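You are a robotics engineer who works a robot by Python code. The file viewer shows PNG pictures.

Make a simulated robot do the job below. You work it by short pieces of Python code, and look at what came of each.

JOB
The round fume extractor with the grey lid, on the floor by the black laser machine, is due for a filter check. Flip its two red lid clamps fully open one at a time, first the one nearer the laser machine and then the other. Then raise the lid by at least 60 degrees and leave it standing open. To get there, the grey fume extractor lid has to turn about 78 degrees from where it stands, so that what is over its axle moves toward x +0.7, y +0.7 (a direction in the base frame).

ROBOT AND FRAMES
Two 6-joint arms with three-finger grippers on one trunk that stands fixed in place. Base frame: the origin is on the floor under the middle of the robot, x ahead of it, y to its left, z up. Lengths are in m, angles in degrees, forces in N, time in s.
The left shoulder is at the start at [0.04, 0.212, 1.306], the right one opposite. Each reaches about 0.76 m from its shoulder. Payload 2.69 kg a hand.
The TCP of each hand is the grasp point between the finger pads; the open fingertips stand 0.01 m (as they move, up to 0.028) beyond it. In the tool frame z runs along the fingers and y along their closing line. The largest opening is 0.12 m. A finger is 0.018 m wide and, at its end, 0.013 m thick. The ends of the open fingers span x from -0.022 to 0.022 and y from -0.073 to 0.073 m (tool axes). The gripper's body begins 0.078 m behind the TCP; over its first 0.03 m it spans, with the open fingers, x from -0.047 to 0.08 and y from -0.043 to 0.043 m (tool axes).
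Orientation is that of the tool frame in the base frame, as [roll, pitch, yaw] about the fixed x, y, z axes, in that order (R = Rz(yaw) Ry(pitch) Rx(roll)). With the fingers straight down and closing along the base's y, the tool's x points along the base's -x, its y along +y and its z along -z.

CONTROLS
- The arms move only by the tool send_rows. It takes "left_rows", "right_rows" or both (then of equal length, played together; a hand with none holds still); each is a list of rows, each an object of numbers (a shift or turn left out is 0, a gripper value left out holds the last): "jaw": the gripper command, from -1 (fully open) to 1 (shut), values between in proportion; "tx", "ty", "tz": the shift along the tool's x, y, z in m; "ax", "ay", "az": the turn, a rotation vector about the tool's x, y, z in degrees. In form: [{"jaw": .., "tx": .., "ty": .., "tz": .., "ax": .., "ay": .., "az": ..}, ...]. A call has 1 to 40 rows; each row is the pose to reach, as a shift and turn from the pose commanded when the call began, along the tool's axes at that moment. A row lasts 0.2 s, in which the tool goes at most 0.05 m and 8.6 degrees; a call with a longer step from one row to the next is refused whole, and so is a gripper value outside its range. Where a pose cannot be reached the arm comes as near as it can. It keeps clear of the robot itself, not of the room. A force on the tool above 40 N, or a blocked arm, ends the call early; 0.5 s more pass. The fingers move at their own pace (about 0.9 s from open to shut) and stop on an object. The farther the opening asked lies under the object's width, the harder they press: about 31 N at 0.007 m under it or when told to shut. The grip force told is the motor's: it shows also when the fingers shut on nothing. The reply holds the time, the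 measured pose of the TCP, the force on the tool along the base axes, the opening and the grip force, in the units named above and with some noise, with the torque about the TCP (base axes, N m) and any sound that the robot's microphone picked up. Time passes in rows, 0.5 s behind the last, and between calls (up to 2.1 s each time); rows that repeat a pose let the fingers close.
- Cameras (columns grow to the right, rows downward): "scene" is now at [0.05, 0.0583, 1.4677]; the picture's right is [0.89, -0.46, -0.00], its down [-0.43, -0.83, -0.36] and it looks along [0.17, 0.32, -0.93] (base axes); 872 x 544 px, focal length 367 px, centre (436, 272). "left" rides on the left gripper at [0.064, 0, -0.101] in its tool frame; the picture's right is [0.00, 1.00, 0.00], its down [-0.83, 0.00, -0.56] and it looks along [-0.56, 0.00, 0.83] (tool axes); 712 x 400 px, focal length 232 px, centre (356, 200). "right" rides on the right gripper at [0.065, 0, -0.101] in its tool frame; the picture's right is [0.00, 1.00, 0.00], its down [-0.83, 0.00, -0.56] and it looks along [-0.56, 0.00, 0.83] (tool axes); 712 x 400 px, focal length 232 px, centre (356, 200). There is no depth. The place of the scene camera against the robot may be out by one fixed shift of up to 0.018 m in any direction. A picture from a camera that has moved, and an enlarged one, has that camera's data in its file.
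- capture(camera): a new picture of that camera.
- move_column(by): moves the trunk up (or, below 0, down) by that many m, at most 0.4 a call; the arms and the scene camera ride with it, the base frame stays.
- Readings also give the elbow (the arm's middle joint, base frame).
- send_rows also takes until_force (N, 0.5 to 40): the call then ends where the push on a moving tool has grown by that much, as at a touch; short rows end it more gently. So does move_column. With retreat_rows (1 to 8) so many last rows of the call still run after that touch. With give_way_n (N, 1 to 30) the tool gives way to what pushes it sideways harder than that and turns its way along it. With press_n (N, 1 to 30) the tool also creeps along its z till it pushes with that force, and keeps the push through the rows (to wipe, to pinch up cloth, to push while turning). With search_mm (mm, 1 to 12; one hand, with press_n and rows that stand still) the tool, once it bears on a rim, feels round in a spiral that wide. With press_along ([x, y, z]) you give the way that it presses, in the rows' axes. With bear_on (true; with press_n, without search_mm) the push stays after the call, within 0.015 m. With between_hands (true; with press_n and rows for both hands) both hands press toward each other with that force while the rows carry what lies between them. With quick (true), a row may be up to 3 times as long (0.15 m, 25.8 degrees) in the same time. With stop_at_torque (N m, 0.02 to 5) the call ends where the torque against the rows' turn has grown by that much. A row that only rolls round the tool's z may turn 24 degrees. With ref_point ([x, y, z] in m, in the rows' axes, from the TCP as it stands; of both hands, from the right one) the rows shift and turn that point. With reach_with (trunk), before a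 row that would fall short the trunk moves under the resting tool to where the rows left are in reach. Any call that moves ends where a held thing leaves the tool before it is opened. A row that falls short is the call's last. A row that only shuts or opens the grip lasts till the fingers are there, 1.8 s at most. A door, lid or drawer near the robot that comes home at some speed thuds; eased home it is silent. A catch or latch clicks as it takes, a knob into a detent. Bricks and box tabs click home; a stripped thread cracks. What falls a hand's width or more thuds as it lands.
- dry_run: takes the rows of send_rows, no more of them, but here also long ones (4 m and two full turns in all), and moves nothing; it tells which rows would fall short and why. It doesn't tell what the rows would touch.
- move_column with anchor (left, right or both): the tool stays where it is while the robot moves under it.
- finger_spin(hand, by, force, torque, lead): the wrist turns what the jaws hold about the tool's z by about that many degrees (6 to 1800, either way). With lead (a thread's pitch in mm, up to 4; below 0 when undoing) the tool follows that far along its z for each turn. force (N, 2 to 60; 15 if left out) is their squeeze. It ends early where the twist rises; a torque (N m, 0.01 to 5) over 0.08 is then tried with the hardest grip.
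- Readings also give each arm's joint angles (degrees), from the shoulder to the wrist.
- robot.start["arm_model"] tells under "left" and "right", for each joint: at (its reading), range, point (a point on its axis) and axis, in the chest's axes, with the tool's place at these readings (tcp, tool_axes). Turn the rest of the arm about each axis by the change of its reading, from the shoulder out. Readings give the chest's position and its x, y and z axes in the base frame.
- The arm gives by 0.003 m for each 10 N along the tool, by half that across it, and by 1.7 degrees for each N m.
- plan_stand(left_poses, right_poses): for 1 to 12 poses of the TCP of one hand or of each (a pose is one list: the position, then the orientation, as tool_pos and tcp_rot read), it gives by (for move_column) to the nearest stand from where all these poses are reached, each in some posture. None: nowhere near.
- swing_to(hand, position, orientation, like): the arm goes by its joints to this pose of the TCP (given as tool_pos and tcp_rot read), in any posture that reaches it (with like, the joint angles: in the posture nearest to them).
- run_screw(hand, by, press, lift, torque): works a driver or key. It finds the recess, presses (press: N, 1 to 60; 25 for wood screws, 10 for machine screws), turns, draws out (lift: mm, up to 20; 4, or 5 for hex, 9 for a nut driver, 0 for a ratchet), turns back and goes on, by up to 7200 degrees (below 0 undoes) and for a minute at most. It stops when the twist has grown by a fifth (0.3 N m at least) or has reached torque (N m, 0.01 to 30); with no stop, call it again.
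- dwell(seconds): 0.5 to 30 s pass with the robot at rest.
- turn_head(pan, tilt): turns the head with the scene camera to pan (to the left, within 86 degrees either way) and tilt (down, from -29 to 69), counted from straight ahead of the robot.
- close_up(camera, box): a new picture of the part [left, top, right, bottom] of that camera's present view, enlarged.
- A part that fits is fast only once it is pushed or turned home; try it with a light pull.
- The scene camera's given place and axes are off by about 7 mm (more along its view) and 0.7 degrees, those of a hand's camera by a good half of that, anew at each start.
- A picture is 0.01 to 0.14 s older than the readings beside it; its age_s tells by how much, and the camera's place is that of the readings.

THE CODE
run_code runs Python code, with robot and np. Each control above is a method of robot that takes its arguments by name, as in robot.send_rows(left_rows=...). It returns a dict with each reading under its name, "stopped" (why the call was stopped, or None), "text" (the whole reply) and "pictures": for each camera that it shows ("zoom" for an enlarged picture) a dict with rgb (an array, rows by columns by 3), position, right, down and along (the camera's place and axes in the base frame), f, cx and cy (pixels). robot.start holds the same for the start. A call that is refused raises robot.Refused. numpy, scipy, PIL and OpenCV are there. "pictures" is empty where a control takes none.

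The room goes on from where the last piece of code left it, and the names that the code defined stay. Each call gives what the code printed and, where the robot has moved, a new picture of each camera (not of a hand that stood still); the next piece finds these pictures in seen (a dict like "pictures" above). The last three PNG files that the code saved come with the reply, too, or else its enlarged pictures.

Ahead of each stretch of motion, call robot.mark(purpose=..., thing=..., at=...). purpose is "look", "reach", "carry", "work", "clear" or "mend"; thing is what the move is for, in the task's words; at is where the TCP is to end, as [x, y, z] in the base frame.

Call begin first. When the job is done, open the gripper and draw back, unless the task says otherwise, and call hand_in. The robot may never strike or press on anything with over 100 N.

Request:
begin()

```text
The code runs in /workdir/runs/start0.
time_s: 0.0
left_tool_pos: [0.3064, 0.3973, 0.9674]
left_tcp_rot: [-180.0, 0.0, 179.9]
left_contact_force: [-0.6, -0.5, 0.4]
left_torque: [-0.01, -0.02, 0.0]
left_gripper_width: 0.12
left_grasp_force: 0.2
left_joint angles: [3.5, 54.0, 0.0, 112.3, 57.2, -106.2, 18.6]
left_elbow: [0.0776, 0.4519, 1.1379]
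right_tool_pos: [0.3378, -0.3213, 0.9103]
right_tcp_rot: [179.9, 0.1, -179.9]
right_contact_force: [0.7, 0.8, -0.9]
right_torque: [0.02, -0.01, -0.01]
right_gripper_width: 0.1201
right_grasp_force: 0.0
right_joint angles: [9.5, 26.1, 0.0, 107.7, 28.7, -115.2, 8.4]
right_elbow: [0.1093, -0.3423, 1.0502]
trunk travel left (down, up): [-0.432, 0.065]
chest position: [0.0005, -0.0014, 1.3059]
chest axes: [[1.0, 0.0, -0.0001], [0.0, 1.0, -0.0001], [0.0001, 0.0001, 1.0]]
head pan, tilt: [62.8, 68.8]
at 0 s; pictures: scene, right, left
```

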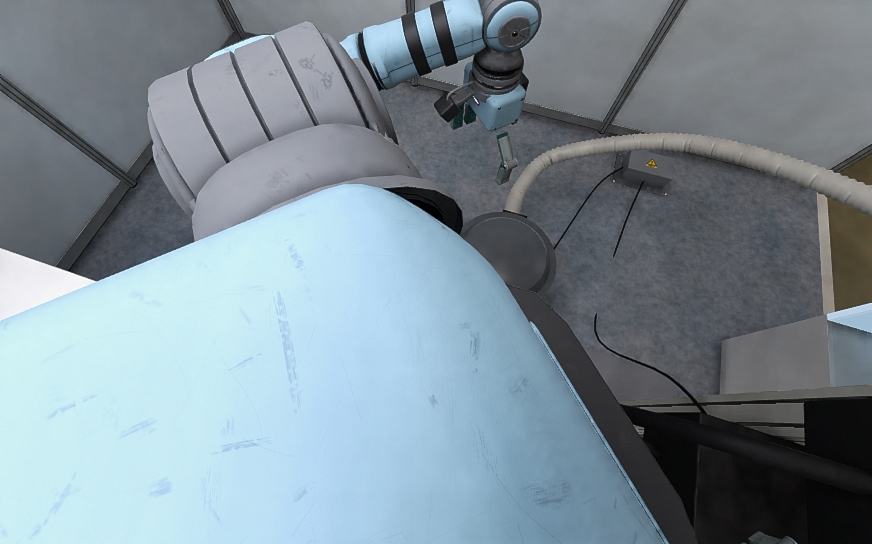

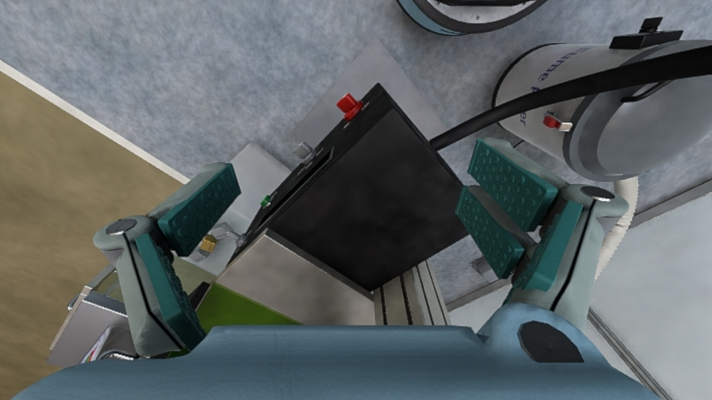

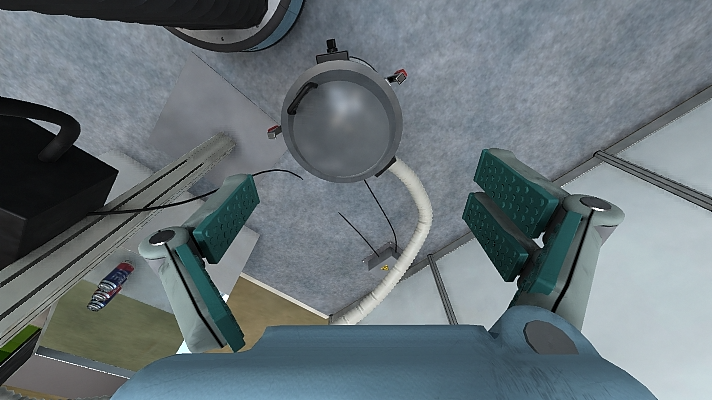

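```python
import pprint
s=robot.start
for k,v in s.items():
    if k not in('pictures',): pprint.pprint((k,v),width=160)
for c,p in s['pictures'].items():
    print(c,{k:v for k,v in p.items() if k!='rgb'})
z1=robot.close_up(camera='left',box=[250,25,430,195])
z2=robot.close_up(camera='right',box=[480,0,712,200])
for z in (z1,z2): print({k:v for k,v in z['pictures']['zoom'].items() if k!='rgb'}, z['pictures']['zoom']['rgb'].shape)
```

```text
('stopped', None)
('text',
 'time_s: 0.0\n'
 'left_tool_pos: [0.3064, 0.3973, 0.9674]\n'
 'left_tcp_rot: [-180.0, 0.0, 179.9]\n'
 'left_contact_force: [-0.6, -0.5, 0.4]\n'
 'left_torque: [-0.01, -0.02, 0.0]\n'
 'left_gripper_width: 0.12\n'
 'left_grasp_force: 0.2\n'
 'left_joint angles: [3.5, 54.0, 0.0, 112.3, 57.2, -106.2, 18.6]\n'
 'left_elbow: [0.0776, 0.4519, 1.1379]\n'
 'right_tool_pos: [0.3378, -0.3213, 0.9103]\n'
 'right_tcp_rot: [179.9, 0.1, -179.9]\n'
 'right_contact_force: [0.7, 0.8, -0.9]\n'
 'right_torque: [0.02, -0.01, -0.01]\n'
 'right_gripper_width: 0.1201\n'
 'right_grasp_force: 0.0\n'
 'right_joint angles: [9.5, 26.1, 0.0, 107.7, 28.7, -115.2, 8.4]\n'
 'right_elbow: [0.1093, -0.3423, 1.0502]\n'
 'trunk travel left (down, up): [-0.432, 0.065]\n'
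 'chest position: [0.0005, -0.0014, 1.3059]\n'
 'chest axes: [[1.0, 0.0, -0.0001], [0.0, 1.0, -0.0001], [0.0001, 0.0001, 1.0]]\n'
 'head pan, tilt: [62.8, 68.8]')
('time_s', 0.0)
('left_tool_pos', [0.3064, 0.3973, 0.9674])
('left_tcp_rot', [-180.0, 0.0, 179.9])
('left_contact_force', [-0.6, -0.5, 0.4])
('left_torque', [-0.01, -0.02, 0.0])
('left_gripper_width', 0.12)
('left_grasp_force', 0.2)
('left_joint angles', [3.5, 54.0, 0.0, 112.3, 57.2, -106.2, 18.6])
('left_elbow', [0.0776, 0.4519, 1.1379])
('right_tool_pos', [0.3378, -0.3213, 0.9103])
('right_tcp_rot', [179.9, 0.1, -179.9])
('right_contact_force', [0.7, 0.8, -0.9])
('right_torque', [0.02, -0.01, -0.01])
('right_gripper_width', 0.1201)
('right_grasp_force', 0.0)
('right_joint angles', [9.5, 26.1, 0.0, 107.7, 28.7, -115.2, 8.4])
('right_elbow', [0.1093, -0.3423, 1.0502])
('trunk travel left (down, up)', [-0.432, 0.065])
('chest position', [0.0005, -0.0014, 1.3059])
('chest axes', [[1.0, 0.0, -0.0001], [0.0, 1.0, -0.0001], [0.0001, 0.0001, 1.0]])
('head pan, tilt', [62.8, 68.8])
('arm_model',
 {'left': {'at': [3.48, 53.96, 0.0, 112.34, 57.17, -106.19, 18.56],
           'axis': [[0.0, -1.0, -0.0001],
                    [0.9982, 0.0, 0.0608],
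                    [0.0, 0.0, 0.0],
                    [0.0492, -0.5882, -0.8072],
                    [-0.9096, 0.3074, -0.2794],
                    [-0.3199, -0.9474, -0.0007],
                    [-0.0008, -0.0005, 1.0]],
           'point': [[0.0398, 0.1473, 0.0001],
                     [0.0398, 0.212, 0.0001],
                     [0.043, 0.2831, -0.0515],
                     [0.078, 0.449, -0.1703],
                     [0.1589, 0.4462, -0.1634],
                     [0.3067, 0.3963, -0.118],
                     [0.3067, 0.3963, -0.173]],
           'range': [[-66.0, 170.0], [-23.0, 147.0], [0.0, 0.0], [2.0, 144.0], [-164.0, 164.0], [-115.0, 115.0], [-172.0, 172.0]],
           'slides': [False, False, False, False, False, False, False],
           'tcp': [0.3069, 0.3964, -0.3384],
           'tool_axes': [[-1.0, 0.0018, -0.0008], [0.0018, 1.0, 0.0005], [0.0008, 0.0005, -1.0]]},
  'right': {'at': [9.46, 26.13, 0.0, 107.71, 28.67, -115.17, 8.45],
            'axis': [[0.0, -1.0, -0.0001],
                     [-0.9864, 0.0, -0.1645],
                     [0.0, 0.0, 0.0],
                     [-0.0725, -0.8978, 0.4343],
                     [0.8947, 0.1339, 0.4261],
                     [0.1478, -0.989, 0.0004],
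                     [0.001, -0.0003, -1.0]],
            'point': [[0.0398, -0.1475, 0.0001],
                      [0.0398, -0.2122, 0.0001],
                      [0.0528, -0.2509, -0.0778],
                      [0.1105, -0.3412, -0.255],
                      [0.1911, -0.3426, -0.2444],
                      [0.3364, -0.3209, -0.1752],
                      [0.3365, -0.3209, -0.2302]],
            'range': [[-66.0, 170.0], [-23.0, 147.0], [0.0, 0.0], [2.0, 144.0], [-164.0, 164.0], [-115.0, 115.0], [-172.0, 172.0]],
            'slides': [False, False, False, False, False, False, False],
            'tcp': [0.3366, -0.3209, -0.3956],
            'tool_axes': [[-1.0, -0.0009, -0.001], [-0.0009, 1.0, -0.0003], [0.001, -0.0003, -1.0]]}})
scene {'position': array([0.05  , 0.0583, 1.4677]), 'right': array([ 8.897e-01, -4.565e-01, -1.000e-04]), 'down': array([-0.4255, -0.8293, -0.3622]), 'along': array([ 0.1653,  0.3223, -0.9321]), 'f': 367.1, 'cx': 436.0, 'cy': 272.0, 'age_s': 0.046}
right {'position': array([ 0.273 , -0.3204,  1.0104]), 'right': array([-7.6e-03,  1.0e+00, -9.0e-04]), 'down': array([0.8303, 0.0068, 0.5573]), 'along': array([ 0.5573,  0.0034, -0.8303]), 'f': 231.6, 'cx': 356.0, 'cy': 200.0, 'age_s': 0.05}
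left {'position': array([0.2423, 0.3971, 1.0691]), 'right': array([0.005 , 1.    , 0.0011]), 'down': array([ 0.831 , -0.0047,  0.5561]), 'along': array([ 0.5562, -0.0019, -0.8311]), 'f': 231.6, 'cx': 356.0, 'cy': 200.0, 'age_s': 0.027}
{'position': array([0.2423, 0.3971, 1.0691]), 'right': array([0.005 , 1.    , 0.0011]), 'down': array([ 0.831 , -0.0047,  0.5561]), 'along': array([ 0.5562, -0.0019, -0.8311]), 'f': 545.0, 'cx': 393.6, 'cy': 411.8, 'age_s': 0.027} (400, 712, 3)
{'position': array([ 0.273 , -0.3204,  1.0104]), 'right': array([-7.6e-03,  1.0e+00, -9.0e-04]), 'down': array([0.8303, 0.0068, 0.5573]), 'along': array([ 0.5573,  0.0034, -0.8303]), 'f': 463.3, 'cx': 0.0, 'cy': 400.0, 'age_s': 0.05} (400, 712, 3)
at 0 s; pictures: 002_zoom.png, 003_zoom.png
```

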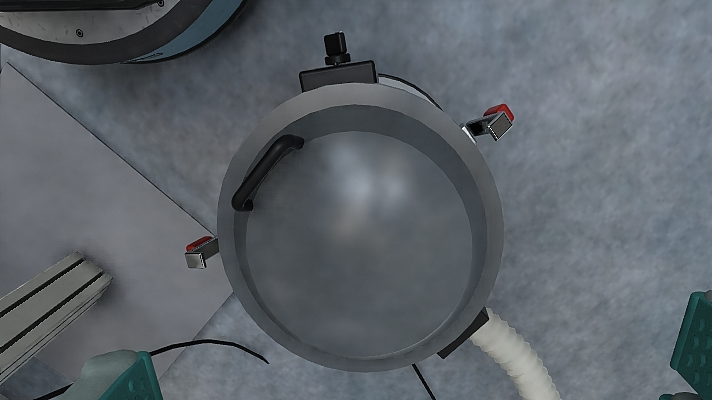

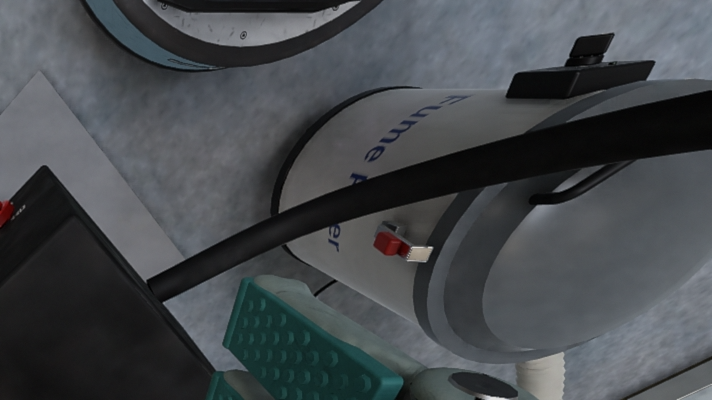

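```python
from PIL import Image
P={}
def zoom(cam,box,name):
    z=robot.close_up(camera=cam,box=box)['pictures']['zoom']; P[name]=z
    return z
zoom('right',[655-125,95,655-65,150],'rA');
zoom('left',[255,112,300,152],'lA');
zoom('left',[375,58,420,98],'lB');
```

```text
at 0 s; pictures: 004_zoom.png, 005_zoom.png, 006_zoom.png
```

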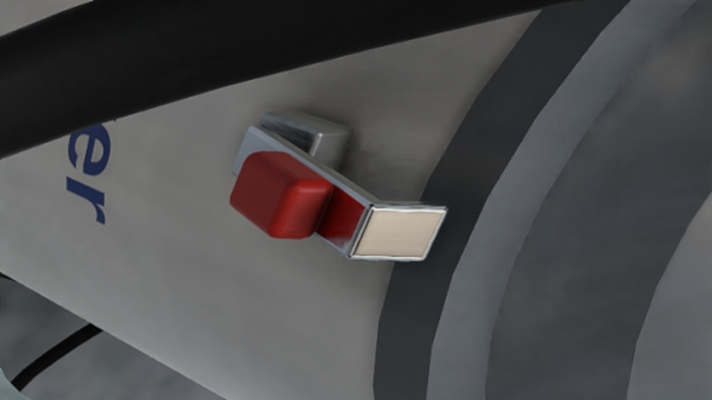

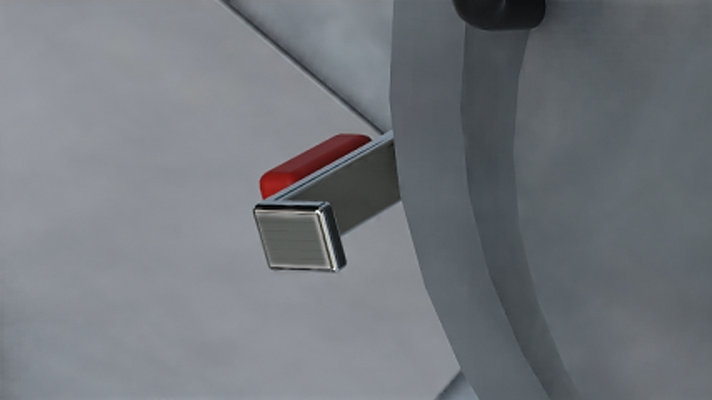

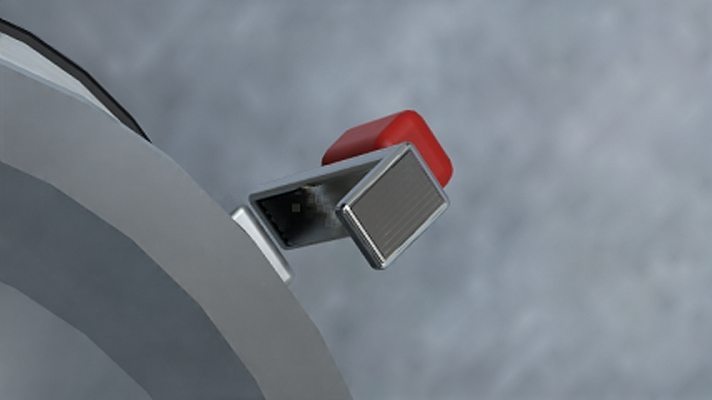

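```python
def ray(p,u,v):
    d=p['along']+p['right']*(u-p['cx'])/p['f']+p['down']*(v-p['cy'])/p['f']
    return np.array(p['position']),d/np.linalg.norm(d)
def tri(*obs):
    A=np.zeros((3,3));b=np.zeros(3);R=[]
    for p,u,v in obs:
        o,d=ray(p,u,v);M=np.eye(3)-np.outer(d,d);A+=M;b+=M@o;R.append((o,M))
    x=np.linalg.solve(A,b)
    return x.round(4),[round(float(np.linalg.norm(M@(x-o))),4) for o,M in R]
def proj(p,x):
    d=np.array(x)-p['position'];z=d@p['along']
    return np.array([p['cx']+p['f']*(d@p['right'])/z,p['cy']+p['f']*(d@p['down'])/z])
def onz(p,u,v,z):
    o,d=ray(p,u,v);return (o+d*(z-o[2])/d[2]).round(4)
P['l0']=z1['pictures']['zoom'];P['r0']=z2['pictures']['zoom']
rA,lA,lB=P['rA'],P['lA'],P['lB']
print('hook outer -x',tri((rA,371,205),(lA,254,205)))
print('hook outer +x',tri((rA,350,258),(lA,269,269)))
print('hook inner -x',tri((rA,447,208),(lA,326,206)))
print('hook inner +x',tri((rA,424,261),(lA,338,271)))
print('handle end',tri((P['r0'],538,199),(P['l0'],243,205)))
zoom('left',[280,70,330,125],'lH');
zoom('left',[360,145,420,195],'lHinge');
zoom('scene',[450,190,580,310],'s0');
```

```text
hook outer -x (array([0.4276, 0.1629, 0.461 ]), [0.0055, 0.0055])
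hook outer +x (array([0.4443, 0.1636, 0.4622]), [0.0056, 0.0056])
hook inner -x (array([0.4267, 0.1834, 0.4657]), [0.0052, 0.0052])
hook inner +x (array([0.4435, 0.1837, 0.4672]), [0.0054, 0.0054])
handle end (array([0.3697, 0.2438, 0.4906]), [0.0054, 0.0054])
at 0 s; pictures: 007_zoom.png, 008_zoom.png, 009_zoom.png
```

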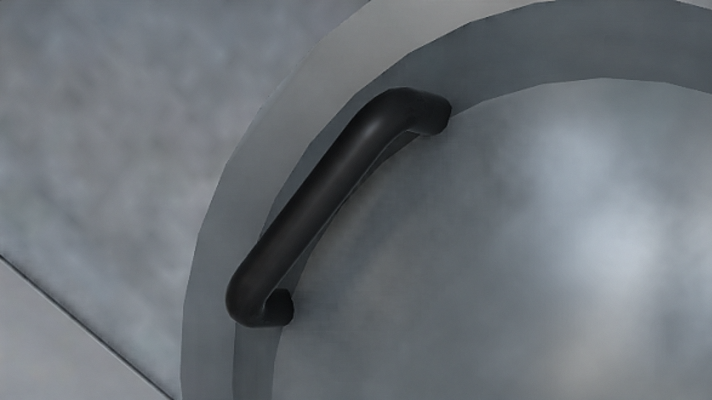

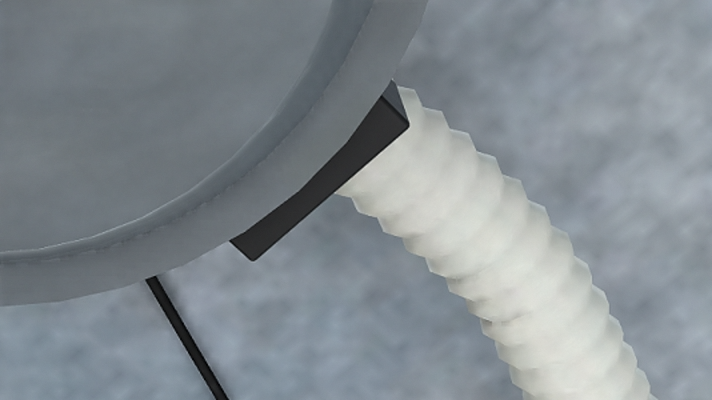

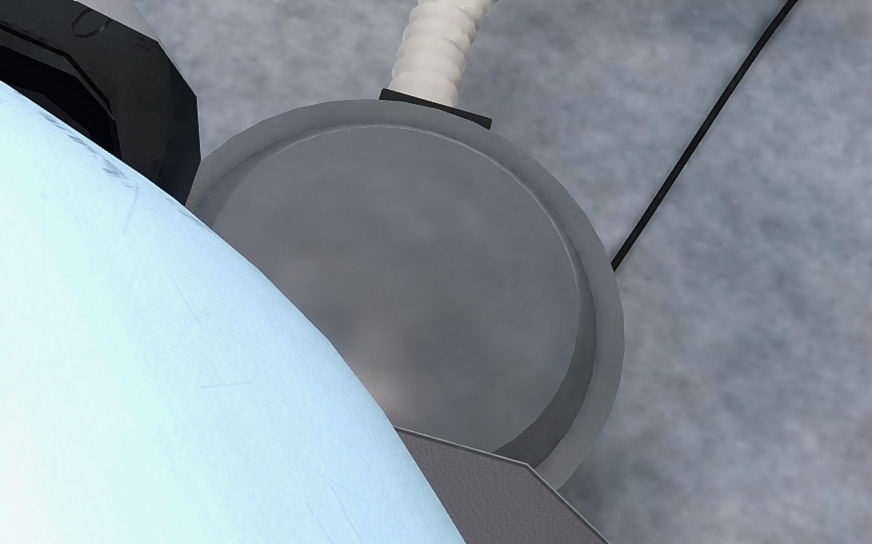

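```python
robot.mark(purpose='look',thing='fume extractor and laser machine',at=[0.3064,0.3973,0.9674])
r=robot.turn_head(pan=10,tilt=58)
print(r['text'])
P['s1']=robot.capture(camera='scene')['pictures']['scene']
print({k:v for k,v in P['s1'].items() if k!='rgb'})
```

```text
time_s: 1.6
left_tool_pos: [0.3064, 0.3973, 0.9674]
left_tcp_rot: [-180.0, 0.0, 179.9]
left_contact_force: [0.8, 0.9, 0.5]
left_torque: [0.03, 0.02, 0.02]
left_gripper_width: 0.12
left_grasp_force: 0.1
left_joint angles: [3.5, 54.0, 0.0, 112.3, 57.2, -106.2, 18.6]
left_elbow: [0.0776, 0.4519, 1.1379]
right_tool_pos: [0.3378, -0.3213, 0.9103]
right_tcp_rot: [179.9, 0.1, -179.9]
right_contact_force: [0.0, 0.2, 0.1]
right_torque: [-0.01, -0.01, 0.01]
right_gripper_width: 0.1201
right_grasp_force: 0.1
right_joint angles: [9.5, 26.1, 0.0, 107.7, 28.7, -115.2, 8.4]
right_elbow: [0.1093, -0.3423, 1.0502]
trunk travel left (down, up): [-0.432, 0.065]
chest position: [0.0005, -0.0014, 1.3059]
chest axes: [[1.0, 0.0, -0.0002], [0.0, 1.0, -0.0001], [0.0002, 0.0001, 1.0]]
head pan, tilt: [10.0, 57.9]
{'position': array([0.1018, 0.0145, 1.4817]), 'right': array([ 1.736e-01, -9.848e-01,  1.000e-04]), 'down': array([-0.8347, -0.1472, -0.5306]), 'along': array([ 0.5226,  0.092 , -0.8476]), 'f': 367.1, 'cx': 436.0, 'cy': 272.0, 'age_s': 0.028}
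at 2 s; pictures: scene
```

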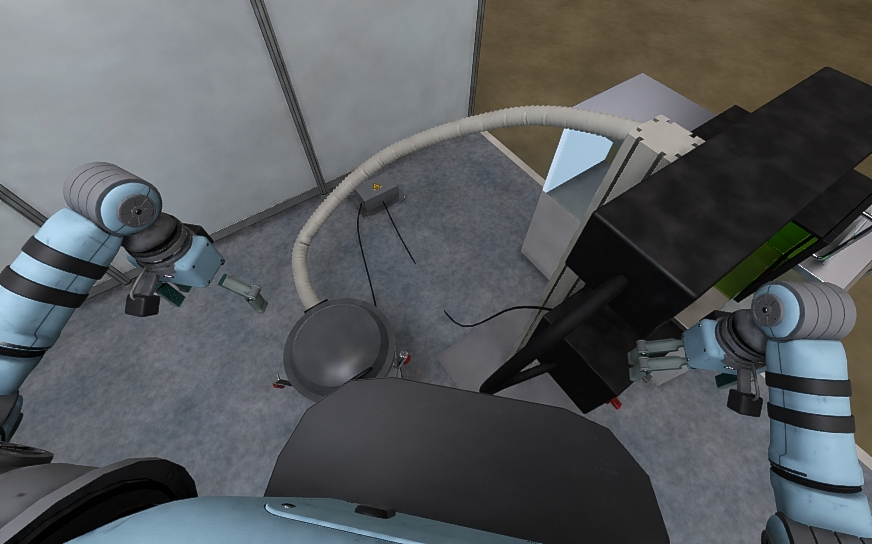

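```python
P['R']=s['pictures']['right'];P['L']=s['pictures']['left'];P['S']=s['pictures']['scene']
zoom('scene',[440,230,760,430],'s2');
zoom('scene',[260,285,430,410],'s3');
zoom('left',[0,60,260,290],'l2');
```

```text
at 2 s; pictures: 013_zoom.png, 014_zoom.png, 015_zoom.png
```

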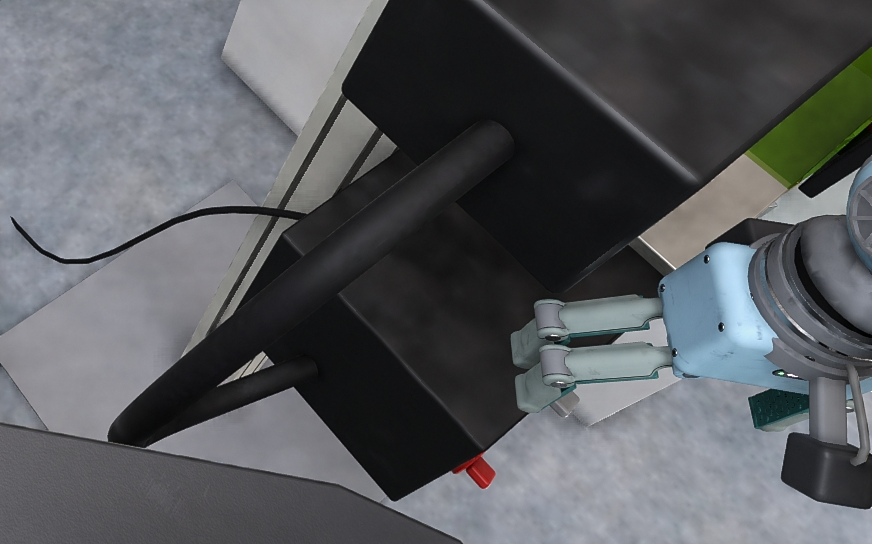

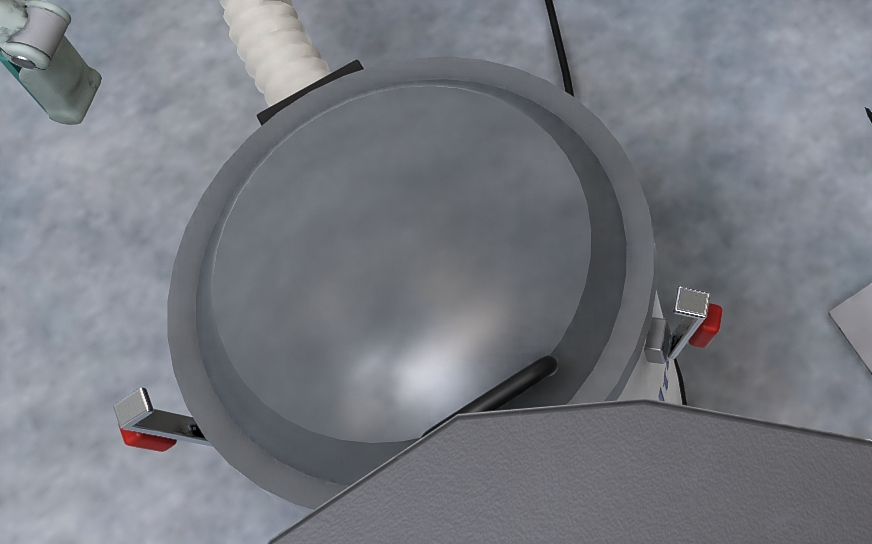

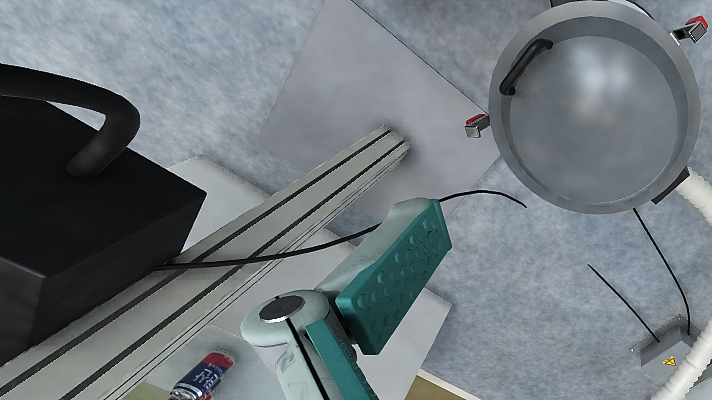

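```python
s1,s2,s3,l2,L,R,l0,r0=[P[k] for k in('s1','s2','s3','l2','L','R','l0','r0')]
print('A outer -x',tri((s3,706,316),(lA,254,205)),tri((s3,706,316),(rA,371,205)),tri((s3,706,316),(rA,371,205),(lA,254,205)))
print('A inner +x',tri((s3,678,287),(lA,338,271)),tri((s3,678,287),(rA,424,261)))
print('B outer -x',tri((s3,120,428),(lB,410,143)))
print('B inner +x',tri((s3,143,388),(lB,381,268)))
print('hinge a',tri((s3,258,115),(P['lHinge'],408,124)))
print('hinge b',tri((s3,359,60),(P['lHinge'],253,261)))
print('box top near corner',tri((s2,482,449),(R,381,83)))
print('box top left corner',tri((s2,283,235),(l2,45,278)))
print('cable into box',tri((s2,310,370),(l2,85,165)),tri((s2,310,370),(l2,85,165),(R,432,147)))
# cable curve
ptsS=[(497,142),(420,198),(340,255),(260,320),(200,368),(150,408),(125,432)]
ptsR=[(432,147),(470,127),(510,108),(550,94),(600,80),(650,69),(710,60)]
def closest(o1,d1,o2,d2):
    n=np.cross(d1,d2);return abs((o2-o1)@n)/np.linalg.norm(n)
def dens(p,n=30):
    p=np.array(p,float);return np.concatenate([np.linspace(p[i],p[i+1],n) for i in range(len(p)-1)])
ptsS2=[(125,432),(170,420),(230,393),(310,370)]
for q in ptsR:
    o,d=ray(R,*q)
    for nm,ps in(('up',ptsS),('lo',ptsS2)):
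        D=dens(ps);e=[closest(o,d,*ray(s2,*a)) for a in D];i=np.argmin(e)
        print(q,nm,D[i].round(),tri((R,*q),(s2,*D[i])))
```

```text
A outer -x (array([0.4362, 0.1583, 0.45  ]), [0.0006, 0.0006]) (array([0.4242, 0.1549, 0.4701]), [0.0046, 0.0046]) (array([0.4289, 0.1603, 0.4614]), [0.0047, 0.0071, 0.0048])
A inner +x (array([0.4509, 0.18  , 0.4574]), [0.0015, 0.0015]) (array([0.4396, 0.1768, 0.4742]), [0.0038, 0.0038])
B outer -x (array([0.2952, 0.505 , 0.4645]), [0.0003, 0.0003])
B inner +x (array([0.3214, 0.5009, 0.4644]), [0.0006, 0.0006])
hinge a (array([0.5358, 0.5195, 0.4184]), [0.0014, 0.0014])
hinge b (array([0.5959, 0.4637, 0.4133]), [0.0004, 0.0004])
box top near corner (array([ 0.3142, -0.2931,  0.7779]), [0.0132, 0.0132])
box top left corner (array([ 0.4781, -0.1544,  0.7644]), [0.004, 0.004])
cable into box (array([ 0.4173, -0.21  ,  0.6377]), [0.0026, 0.0026]) (array([ 0.4122, -0.2002,  0.6488]), [0.0069, 0.0049, 0.0046])
(432, 147) up [219. 353.] (array([ 0.4592, -0.1519,  0.5212]), [0.0, 0.0])
(432, 147) lo [310. 370.] (array([ 0.4037, -0.2021,  0.6669]), [0.0, 0.0])
(470, 127) up [174. 389.] (array([ 0.4002, -0.1049,  0.5708]), [0.0003, 0.0003])
(470, 127) lo [228. 394.] (array([ 0.3795, -0.1404,  0.6433]), [0.0001, 0.0001])
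(510, 108) up [141. 416.] (array([ 0.3556, -0.0728,  0.6188]), [0.0001, 0.0001])
(510, 108) lo [174. 418.] (array([ 0.348 , -0.0957,  0.6551]), [0.0001, 0.0001])
(550, 94) up [126. 431.] (array([ 0.3268, -0.0566,  0.6685]), [0.0, 0.0])
(550, 94) lo [128. 431.] (array([ 0.3266, -0.0582,  0.6706]), [0.0001, 0.0001])
(600, 80) up [125. 432.] (array([ 0.3067, -0.0515,  0.726 ]), [0.0035, 0.0035])
(600, 80) lo [125. 432.] (array([ 0.3067, -0.0515,  0.726 ]), [0.0035, 0.0035])
(650, 69) up [125. 432.] (array([ 0.2942, -0.0482,  0.7663]), [0.0048, 0.0048])
(650, 69) lo [125. 432.] (array([ 0.2942, -0.0482,  0.7663]), [0.0048, 0.0048])
(710, 60) up [125. 432.] (array([ 0.285 , -0.0451,  0.8014]), [0.0043, 0.0043])
(710, 60) lo [125. 432.] (array([ 0.285 , -0.0451,  0.8014]), [0.0043, 0.0043])
at 2 s; pictures: none, as the robot has not moved
```

```python
s0=P['s0']
print('chest corner?',tri((s0,527,464),(s3,458,414)),tri((s0,527,464),(s3,648,401)))
from scipy.optimize import least_squares
rimL=[(218,225),(224,180),(262,120),(305,94),(360,83),(410,93),(462,128),(495,180),(503,232),(490,295),(437,354),(365,372),(300,358),(234,293)]
rimS=[(168,330),(187,228),(260,127),(364,68),(445,56),(520,68),(575,97),(632,165),(654,255),(640,340),(213,446),(260,485),(178,385)]
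def fitc(obs,x0):
    def f(x):
        r=[]
        for p,pts in obs:
            for u,v in pts:
                o,d=ray(p,u,v);q=o+d*(x[2]-o[2])/d[2];r.append(np.hypot(q[0]-x[0],q[1]-x[1])-x[3])
        return r
    z=least_squares(f,x0);return z.x.round(4),np.abs(z.fun).max()
print(fitc([(l0,rimL),(s3,rimS)],[.43,.36,.44,.17]))
print('A lever bottom outer -x',tri((s3,674,360),(rA,250,127)))
print('A red top outer -x',tri((s3,719,326),(rA,298,181)))
print('B lever bottom inner',tri((s3,205,441),(lB,250,200)))
print('handle foot',tri((s3,550,368),(P['lH'],285,307)))
for z in(.47,.49,.51):print(z,[onz(P['lH'],*q,z) for q in((285,307),(440,115),(247,295),(392,108))])
zoom('right',[535,100,590,145],'rA2');
zoom('scene',[388,345,420,375],'sA');
zoom('scene',[268,368,300,398],'sB');
```

```text
chest corner? (array([0.1841, 0.1119, 1.1327]), [0.0004, 0.0004]) (array([0.2188, 0.1065, 1.0424]), [0.02, 0.02])
(array([0.4339, 0.3602, 0.4488, 0.1623]), np.float64(0.0018434070090359023))
A lever bottom outer -x (array([0.4227, 0.1843, 0.3696]), [0.0036, 0.0036])
A red top outer -x (array([0.4246, 0.1479, 0.4472]), [0.0064, 0.0064])
B lever bottom inner (array([0.312 , 0.4778, 0.3961]), [0.0018, 0.0018])
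handle foot (array([0.3792, 0.2464, 0.4702]), [0.001, 0.001])
0.47 [array([0.3802, 0.2462, 0.47  ]), array([0.3213, 0.305 , 0.47  ]), array([0.3763, 0.2339, 0.47  ]), array([0.3191, 0.2898, 0.47  ])]
0.49 [array([0.3756, 0.2513, 0.49  ]), array([0.3186, 0.3081, 0.49  ]), array([0.3718, 0.2394, 0.49  ]), array([0.3166, 0.2934, 0.49  ])]
0.51 [array([0.371 , 0.2563, 0.51  ]), array([0.316 , 0.3112, 0.51  ]), array([0.3673, 0.2448, 0.51  ]), array([0.314, 0.297, 0.51 ])]
at 2 s; pictures: 016_zoom.png, 017_zoom.png, 018_zoom.png
```

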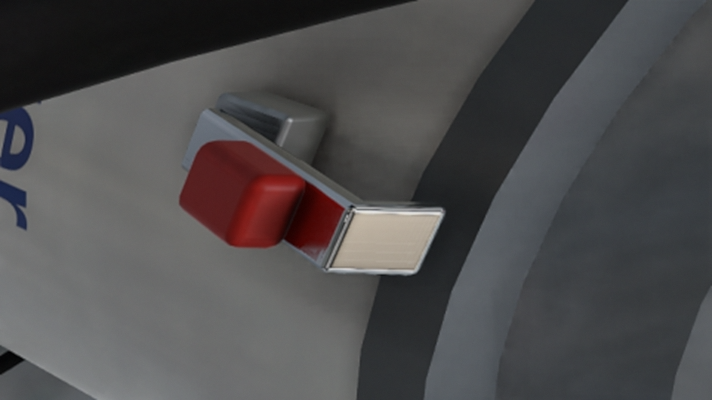

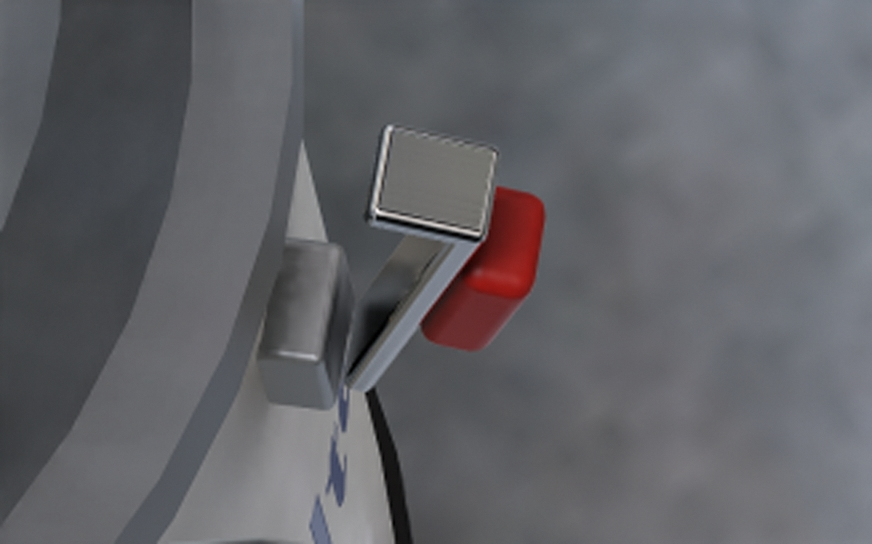

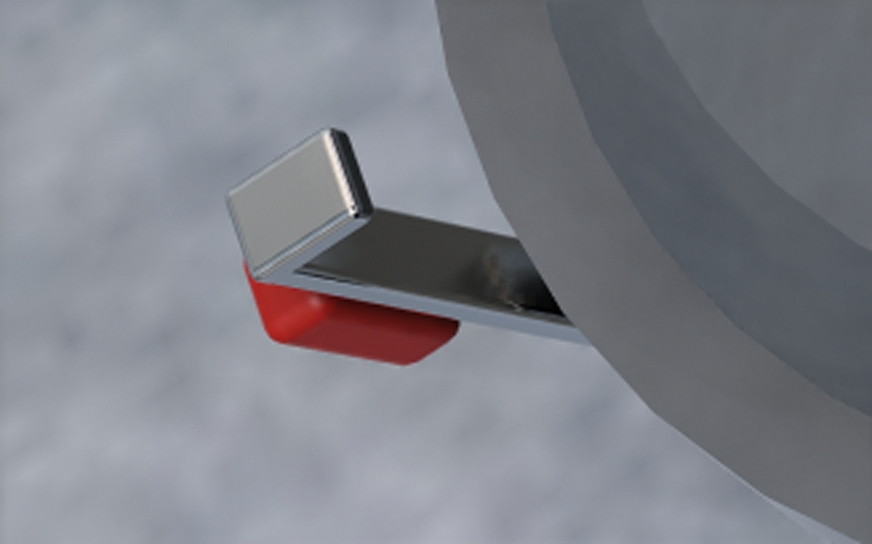

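```python
from scipy.spatial.transform import Rotation as Rot, Slerp
np.set_printoptions(precision=4,suppress=True,linewidth=160)
AM=s['arm_model']
def fk(h,q):
    m=AM[h];T=np.eye(4);pts=[]
    for i in range(7):
        p=np.array(m['point'][i]);pts.append((T@np.r_[p,1])[:3])
        a=np.array(m['axis'][i])
        if np.linalg.norm(a)<.5: continue
        Rm=Rot.from_rotvec(a/np.linalg.norm(a)*np.radians(q[i]-m['at'][i])).as_matrix()
        A=np.eye(4);A[:3,:3]=Rm;A[:3,3]=p-Rm@p;T=T@A
    return (T@np.r_[m['tcp'],1])[:3],T[:3,:3]@np.array(m['tool_axes']).T,np.array(pts)
def ik(h,pos,Rm,cz,q0):
    m=AM[h];idx=[0,1,3,4,5,6];rg=np.array(m['range'])[idx]
    def full(x):
        q=np.zeros(7);q[idx]=x;return q
    def f(x):
        p,Rr,_=fk(h,full(x));return np.r_[p+[0,0,cz]-pos,0.2*Rot.from_matrix(Rr@Rm.T).as_rotvec()]
    z=least_squares(f,np.clip(np.array(q0)[idx],rg[:,0]+.01,rg[:,1]-.01),bounds=(rg[:,0],rg[:,1]))
    q=full(z.x);return q,np.linalg.norm(z.fun),fk(h,q)[2][3]+[0,0,cz]
Z=np.array([0,0,1.])
def dirv(a): return np.array([np.cos(np.radians(a)),np.sin(np.radians(a)),0])
def ori(yaz,lean=0):
    d=dirv(yaz);a=np.radians(lean)
    z=np.sin(a)*d-np.cos(a)*Z;y=np.cos(a)*d+np.sin(a)*Z
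    return np.c_[np.cross(y,z),y,z]
def rpy(Rm): return Rot.from_matrix(Rm).as_euler('xyz',degrees=True)
C=np.array([.434,.360,0])
poses={'A0':(C+.165*dirv(-87)+.48*Z,ori(93)),'A1':(C+.22*dirv(-87)+.36*Z,ori(93)),
'B0':(C+.165*dirv(131)+.48*Z,ori(131)),'B1':(C+.22*dirv(131)+.36*Z,ori(131))}
hg=C+.175*dirv(45)+.43*Z
for ph,al in((0,40),(0,55),(20,45),(40,40),(60,35),(78,30),(78,20),(90,35)):
    e=np.radians(13+ph);poses[f'H{ph}_{al}']=(hg+.31*(-np.cos(e)*dirv(45)+np.sin(e)*Z),ori(45,al))
for cz in(.956,.906,.876):
    print(cz);q=s['left_joint angles']
    for k,(p,Rm) in poses.items():
        q1,e,el=ik('left',p,Rm,cz,q);print(' ',k,p,q1.round(),round(e,4),el)
q=s['right_joint angles']
for cz in np.arange(1.306,.87,-.05):
    q,e,el=ik('right',np.array(s['right_tool_pos']),ori(90),cz,q);print(round(cz,3),q.round(),round(e,4),el)
print(robot.plan_stand(left_poses=[list(p)+list(rpy(Rm)) for k,(p,Rm) in poses.items() if k in('A0','A1','B0','B1','H0_40','H40_40','H78_30')])['text'])
print([onz(s1,u,v,1.133) for u,v in((387,377),(490,392),(565,408),(610,428))], onz(L,225,140,0))
```

```text
0.956
  A0 [0.4426 0.1952 0.48  ] [ 28.  -2.   0.  66.  -2. -94.   4.] 0.0 [0.2024 0.2002 0.711 ]
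  A1 [0.4455 0.1403 0.36  ] [ 41.  -7.   0.  12.  -7. -50.  12.] 0.0179 [0.251  0.1747 0.7545]
  B0 [0.3258 0.4845 0.48  ] [  9.  42.   0.  69.  42. -84.  27.] 0.0 [0.102  0.4096 0.747 ]
  B1 [0.2897 0.526  0.36  ] [ 27.  35.   0.  12.  40. -49.  -4.] 0.0117 [0.1723 0.3786 0.7528]
  H0_40 [0.3442 0.2702 0.4997] [-13. -10.   0. 109. -38. -67. -44.] 0.0 [0.0037 0.1607 0.6685]
  H0_55 [0.3442 0.2702 0.4997] [-17. -15.   0. 102. -61. -48. -27.] 0.0 [-0.0184  0.1369  0.6774]
  H20_45 [0.3739 0.2999 0.5988] [ -5.  -7.   0. 124. -36. -82. -55.] 0.0 [0.0414 0.1762 0.6639]
  H40_40 [0.4258 0.3518 0.6776] [  16.   12.    0.  122.  -16. -108.  -55.] 0.0 [0.1457 0.2738 0.6884]
  H60_35 [0.4937 0.4197 0.7265] [  36.   25.    0.  100.    1. -109.  -54.] 0.0 [0.2168 0.3366 0.7566]
  H78_30 [0.5616 0.4876 0.74  ] [ 56.  27.   0.  61.   2. -93. -64.] 0.0 [0.2723 0.3462 0.8353]
  H78_20 [0.5616 0.4876 0.74  ] [ 69.  27.   0.  40.   2. -93. -68.] 0.0 [0.2936 0.3443 0.8869]
  H90_35 [0.6071 0.5331 0.7321] [ 74.  26.   0.  22.  -6. -65. -67.] 0.0 [0.3001 0.3414 0.9094]
0.906
  A0 [0.4426 0.1952 0.48  ] [  29.   -3.    0.   77.   -2. -106.    4.] 0.0 [0.2051 0.1989 0.6629]
  A1 [0.4455 0.1403 0.36  ] [ 36.  -8.   0.  34.  -7. -70.  10.] 0.0 [0.2322 0.1705 0.6871]
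  B0 [0.3258 0.4845 0.48  ] [  7.  49.   0.  80.  48. -90.  33.] 0.0 [0.0917 0.4319 0.7174]
  B1 [0.2897 0.526  0.36  ] [ 13.  40.   0.  42.  43. -67.  10.] 0.0 [0.1192 0.4002 0.6941]
  H0_40 [0.3442 0.2702 0.4997] [-12. -12.   0. 120. -37. -76. -52.] 0.0 [0.0094 0.1493 0.6201]
  H0_55 [0.3442 0.2702 0.4997] [-19. -18.   0. 114. -56. -53. -40.] 0.0 [-0.0228  0.1195  0.6337]
  H20_45 [0.3739 0.2999 0.5988] [  0.  -8.   0. 132. -37. -93. -63.] 0.0 [0.0682 0.1696 0.6162]
  H40_40 [0.4258 0.3518 0.6776] [  22.   12.    0.  126.  -18. -115.  -59.] 0.0095 [0.1728 0.2719 0.6504]
  H60_35 [0.4937 0.4197 0.7265] [  42.   26.    0.  101.    1. -115.  -57.] 0.0039 [0.2381 0.3397 0.7299]
  H78_30 [0.5616 0.4876 0.74  ] [ 63.  27.   0.  61.   1. -99. -66.] 0.0 [0.2844 0.3462 0.8121]
  H78_20 [0.5616 0.4876 0.74  ] [ 75.  27.   0.  39.  -0. -97. -70.] 0.0 [0.3004 0.3434 0.8674]
  H90_35 [0.6071 0.5331 0.7321] [ 78.  26.   0.  26.  -7. -72. -69.] 0.0 [0.3022 0.3425 0.8784]
0.876
  A0 [0.4426 0.1952 0.48  ] [  30.   -3.    0.   82.   -3. -112.    3.] 0.0 [0.2107 0.1982 0.6368]
  A1 [0.4455 0.1403 0.36  ] [ 32.  -9.   0.  49.  -8. -81.   9.] 0.0 [0.2151 0.1673 0.6439]
  B0 [0.3258 0.4845 0.48  ] [  7.  53.   0.  85.  52. -94.  37.] 0.0 [0.0886 0.4448 0.7026]
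  B1 [0.2897 0.526  0.36  ] [  8.  44.   0.  55.  46. -73.  16.] 0.0 [0.0963 0.4149 0.6705]
  H0_40 [0.3442 0.2702 0.4997] [-10. -14.   0. 126. -38. -82. -58.] 0.0 [0.0181 0.1415 0.5911]
  H0_55 [0.3442 0.2702 0.4997] [-18. -21.   0. 121. -54. -56. -48.] 0.0 [-0.0206  0.1071  0.6078]
  H20_45 [0.3739 0.2999 0.5988] [  5.  -9.   0. 136. -38. -99. -68.] 0.0 [0.0903 0.1657 0.5898]
  H40_40 [0.4258 0.3518 0.6776] [  25.    8.    0.  127.  -25. -115.  -64.] 0.0238 [0.1859 0.2545 0.6241]
  H60_35 [0.4937 0.4197 0.7265] [  45.   27.    0.  101.    2. -115.  -58.] 0.0173 [0.2454 0.3437 0.7116]
  H78_30 [0.5616 0.4876 0.74  ] [  67.   27.    0.   60.   -1. -102.  -68.] 0.0 [0.2916 0.3449 0.8014]
  H78_20 [0.5616 0.4876 0.74  ] [ 81.  26.   0.  36.  -3. -99. -71.] 0.0 [0.3037 0.3416 0.8611]
  H90_35 [0.6071 0.5331 0.7321] [ 83.  26.   0.  23.  -8. -74. -70.] 0.0 [0.304  0.3418 0.8704]
1.306 [  10.   26.    0.  107.   29. -115.    8.] 0.0004 [ 0.1114 -0.3413  1.0513]
1.256 [   9.   36.    0.  115.   43. -115.   17.] 0.0184 [ 0.1063 -0.3837  1.0261]
1.206 [  12.   46.    0.  121.   58. -115.   27.] 0.029 [ 0.109  -0.4213  1.0107]
1.156 [  16.   54.    0.  125.   70. -115.   35.] 0.0364 [ 0.1155 -0.4489  0.9981]
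1.106 [  23.   61.    0.  127.   81. -115.   40.] 0.0439 [ 0.121  -0.4677  0.9844]
1.056 [  30.   66.    0.  127.   90. -115.   44.] 0.0536 [ 0.1231 -0.4803  0.9672]
1.006 [  37.   71.    0.  126.   98. -115.   45.] 0.0666 [ 0.1211 -0.4886  0.9451]
0.956 [  44.   74.    0.  124.  104. -115.   46.] 0.0831 [ 0.1165 -0.4939  0.9174]
0.906 [  51.   76.    0.  122.  109. -115.   46.] 0.1031 [ 0.1114 -0.497   0.884 ]
by: None
[array([0.1928, 0.0778, 1.133 ]), array([ 0.1958, -0.02  ,  1.133 ]), array([ 0.1934, -0.0886,  1.133 ]), array([ 0.1831, -0.1276,  1.133 ])] [ 0.6127 -0.2234  0.    ]
at 2 s; pictures: scene
```

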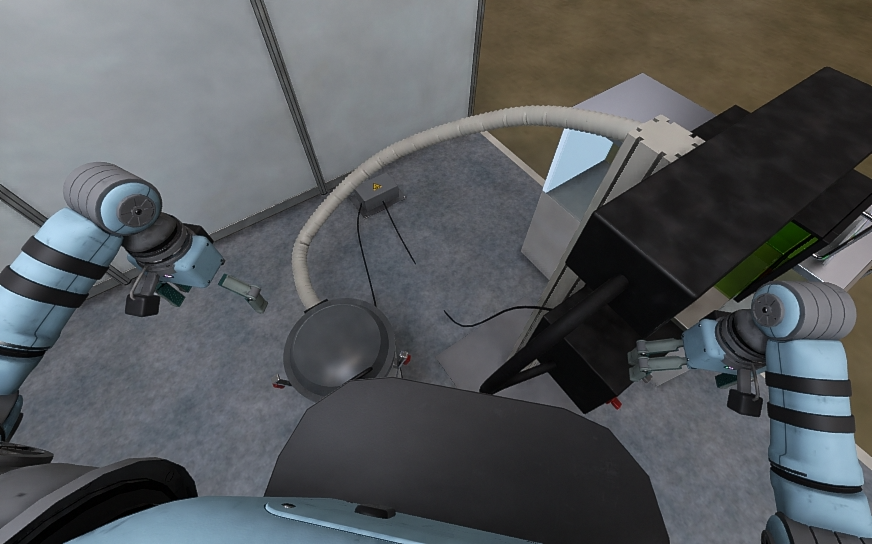

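```python
print([onz(R,u,v,.775) for u,v in((381,83),(268,230),(373,291),(469,234))], 'red switch',tri((R,343,104),(s2,486,480)))
for k,(p,Rm) in poses.items():
    print(k,robot.plan_stand(left_poses=[[float(a) for a in list(p)+list(rpy(Rm))]])['text'])
for p in([.22,-.45,.91],[.2,-.48,.91],[.2,-.45,.91],[.18,-.5,.91]):
    q,e,el=ik('right',np.array(p),ori(90),1.306,s['right_joint angles']);print(p,q.round(),round(e,4),el)
```

```text
[array([ 0.302 , -0.2976,  0.775 ]), array([ 0.4804, -0.4371,  0.775 ]), array([ 0.613 , -0.2898,  0.775 ]), array([ 0.4853, -0.1657,  0.775 ])] red switch (array([ 0.3408, -0.3388,  0.6654]), [0.0016, 0.0016])
A0 by: -0.3
A1 by: None
B0 by: -0.4
B1 by: None
H0_40 by: None
H0_55 by: None
H20_45 by: None
H40_40 by: -0.2
H60_35 by: -0.2
H78_30 by: -0.4
H78_20 by: None
H90_35 by: None
[0.22, -0.45, 0.91] [-43.  90.   0. 111.  72. -51.  27.] 0.0076 [ 0.0599 -0.5054  1.2869]
[0.2, -0.48, 0.91] [-45.  90.   0. 104.  77. -51.  19.] 0.0227 [ 0.0594 -0.5054  1.2864]
[0.2, -0.45, 0.91] [-46.  90.   0. 112.  70. -52.  30.] 0.0181 [ 0.0592 -0.5054  1.2862]
[0.18, -0.5, 0.91] [-47.  90.   0.  98.  83. -50.  11.] 0.0345 [ 0.0587 -0.5054  1.2857]
at 2 s; pictures: scene
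```

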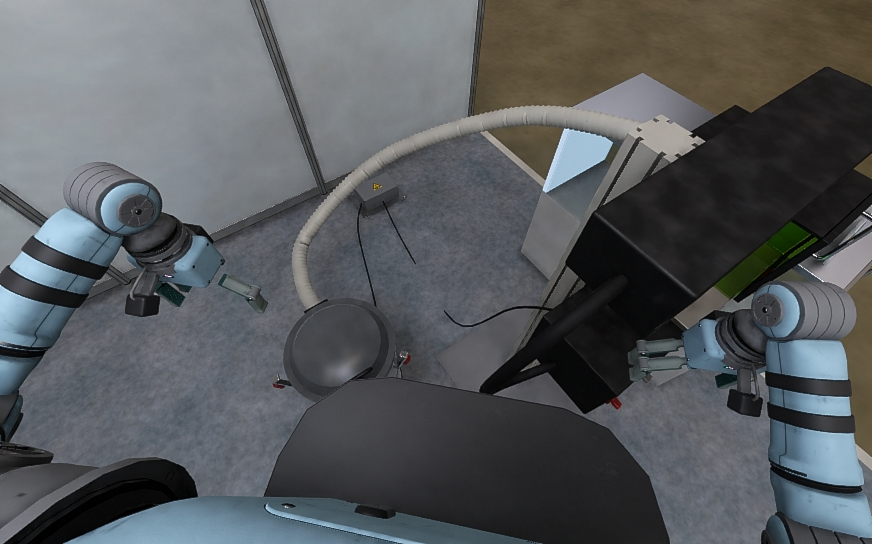

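```python
last=dict(s)
def cur(h='left'):
    return np.array(last[h+'_tool_pos']),Rot.from_euler('xyz',last[h+'_tcp_rot'],degrees=True).as_matrix()
def torows(ps,h='left',base=None):
    p0,R0=base if base is not None else cur(h);rows=[]
    for e in ps:
        t=R0.T@(e[0]-p0);a=Rot.from_matrix(R0.T@e[1]).as_rotvec(degrees=True)
        r=dict(zip(('tx','ty','tz','ax','ay','az'),[float(v) for v in np.r_[t,a]]))
        if len(e)>2 and e[2] is not None:r['jaw']=float(e[2])
        rows.append(r)
    return rows
def dry(ps,h='left',dz=0):
    r=robot.dry_run(**{h+'_rows':torows([(e[0]+dz*Z,e[1]) for e in ps],h)});return r['text']
for dz in(.4,.43):
    print(dz,dry([poses[k] for k in('A0','A1','A0','B0','B1')],dz=dz))
    print(dz,dry([poses[k] for k in('B0','H0_40','H20_45','H40_40','H60_35','H78_30','H78_20')],dz=dz))
for p in([.22,-.48,.88],[.2,-.48,.86],[.2,-.45,.85],[.18,-.45,.83],[.2,-.52,.91],[.2,-.5,.88]):
    q,e,el=ik('right',np.array(p),ori(90),1.306,s['right_joint angles']);print(p,q.round(),round(e,4),el,dry([(np.array(p),ori(90))],'right'))
```

```text
0.4 left hand would fall short: row 1 (row 1: joint 5 at its end (1 is at the shoulder); short by 0.212 m and 3.0 degrees; another posture of the arm reaches the last pose; with reach_with the robot looks for a place from which the rows are in reach)
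0.4 left hand would fall short: row 2, 3, 4, 5, 6 (row 2: the arm would meet the robot's body; short by 0.02 m and 9.0 degrees; another posture of the arm reaches the last pose; with reach_with the robot looks for a place from which the rows are in reach)
0.43 left hand would fall short: row 1, 2 (row 1: joint 5 at its end (1 is at the shoulder); short by 0.21 m and 3.0 degrees; another posture of the arm reaches the last pose; with reach_with the robot looks for a place from which the rows are in reach)
0.43 left hand would fall short: row 2, 3, 4, 5, 6, 7 (row 2: the arm would meet the robot's body; short by 0.022 m and 10.0 degrees; another posture of the arm reaches the last pose; with reach_with the robot looks for a place from which the rows are in reach)
[0.22, -0.48, 0.88] [-37.  78.   0. 101.  70. -56.  13.] 0.0 [ 0.0255 -0.4989  1.2405] every row is in reach
[0.2, -0.48, 0.86] [-40.  75.   0. 100.  67. -53.  13.] 0.0 [ 0.0133 -0.4957  1.2311] every row is in reach
[0.2, -0.45, 0.85] [-35.  67.   0. 105.  59. -62.  15.] 0.0 [-0.0035 -0.4813  1.1946] every row is in reach
[0.18, -0.45, 0.83] [-37.  64.   0. 103.  56. -59.  14.] 0.0 [-0.0173 -0.4748  1.1856] every row is in reach
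[0.2, -0.52, 0.91] [-45.  90.   0.  92.  89. -49.   3.] 0.0235 [ 0.0594 -0.5054  1.2864] right hand would fall short: row 1 (row 1: the arm can't take that pose from this posture; short by 0.068 m and 0.0 degrees; the last pose is in reach with the trunk moved by 0.05 m; with reach_with the robot looks for a place from which the rows are in reach)
[0.2, -0.5, 0.88] [-51.  90.   0.  98.  80. -40.  12.] 0.0061 [ 0.0571 -0.5054  1.2843] right hand would fall short: row 1 (row 1: the arm can't take that pose from this posture; short by 0.025 m and 0.0 degrees; the last pose is in reach with the trunk moved by 0.05 m; with reach_with the robot looks for a place from which the rows are in reach)
at 2 s; pictures: scene
```

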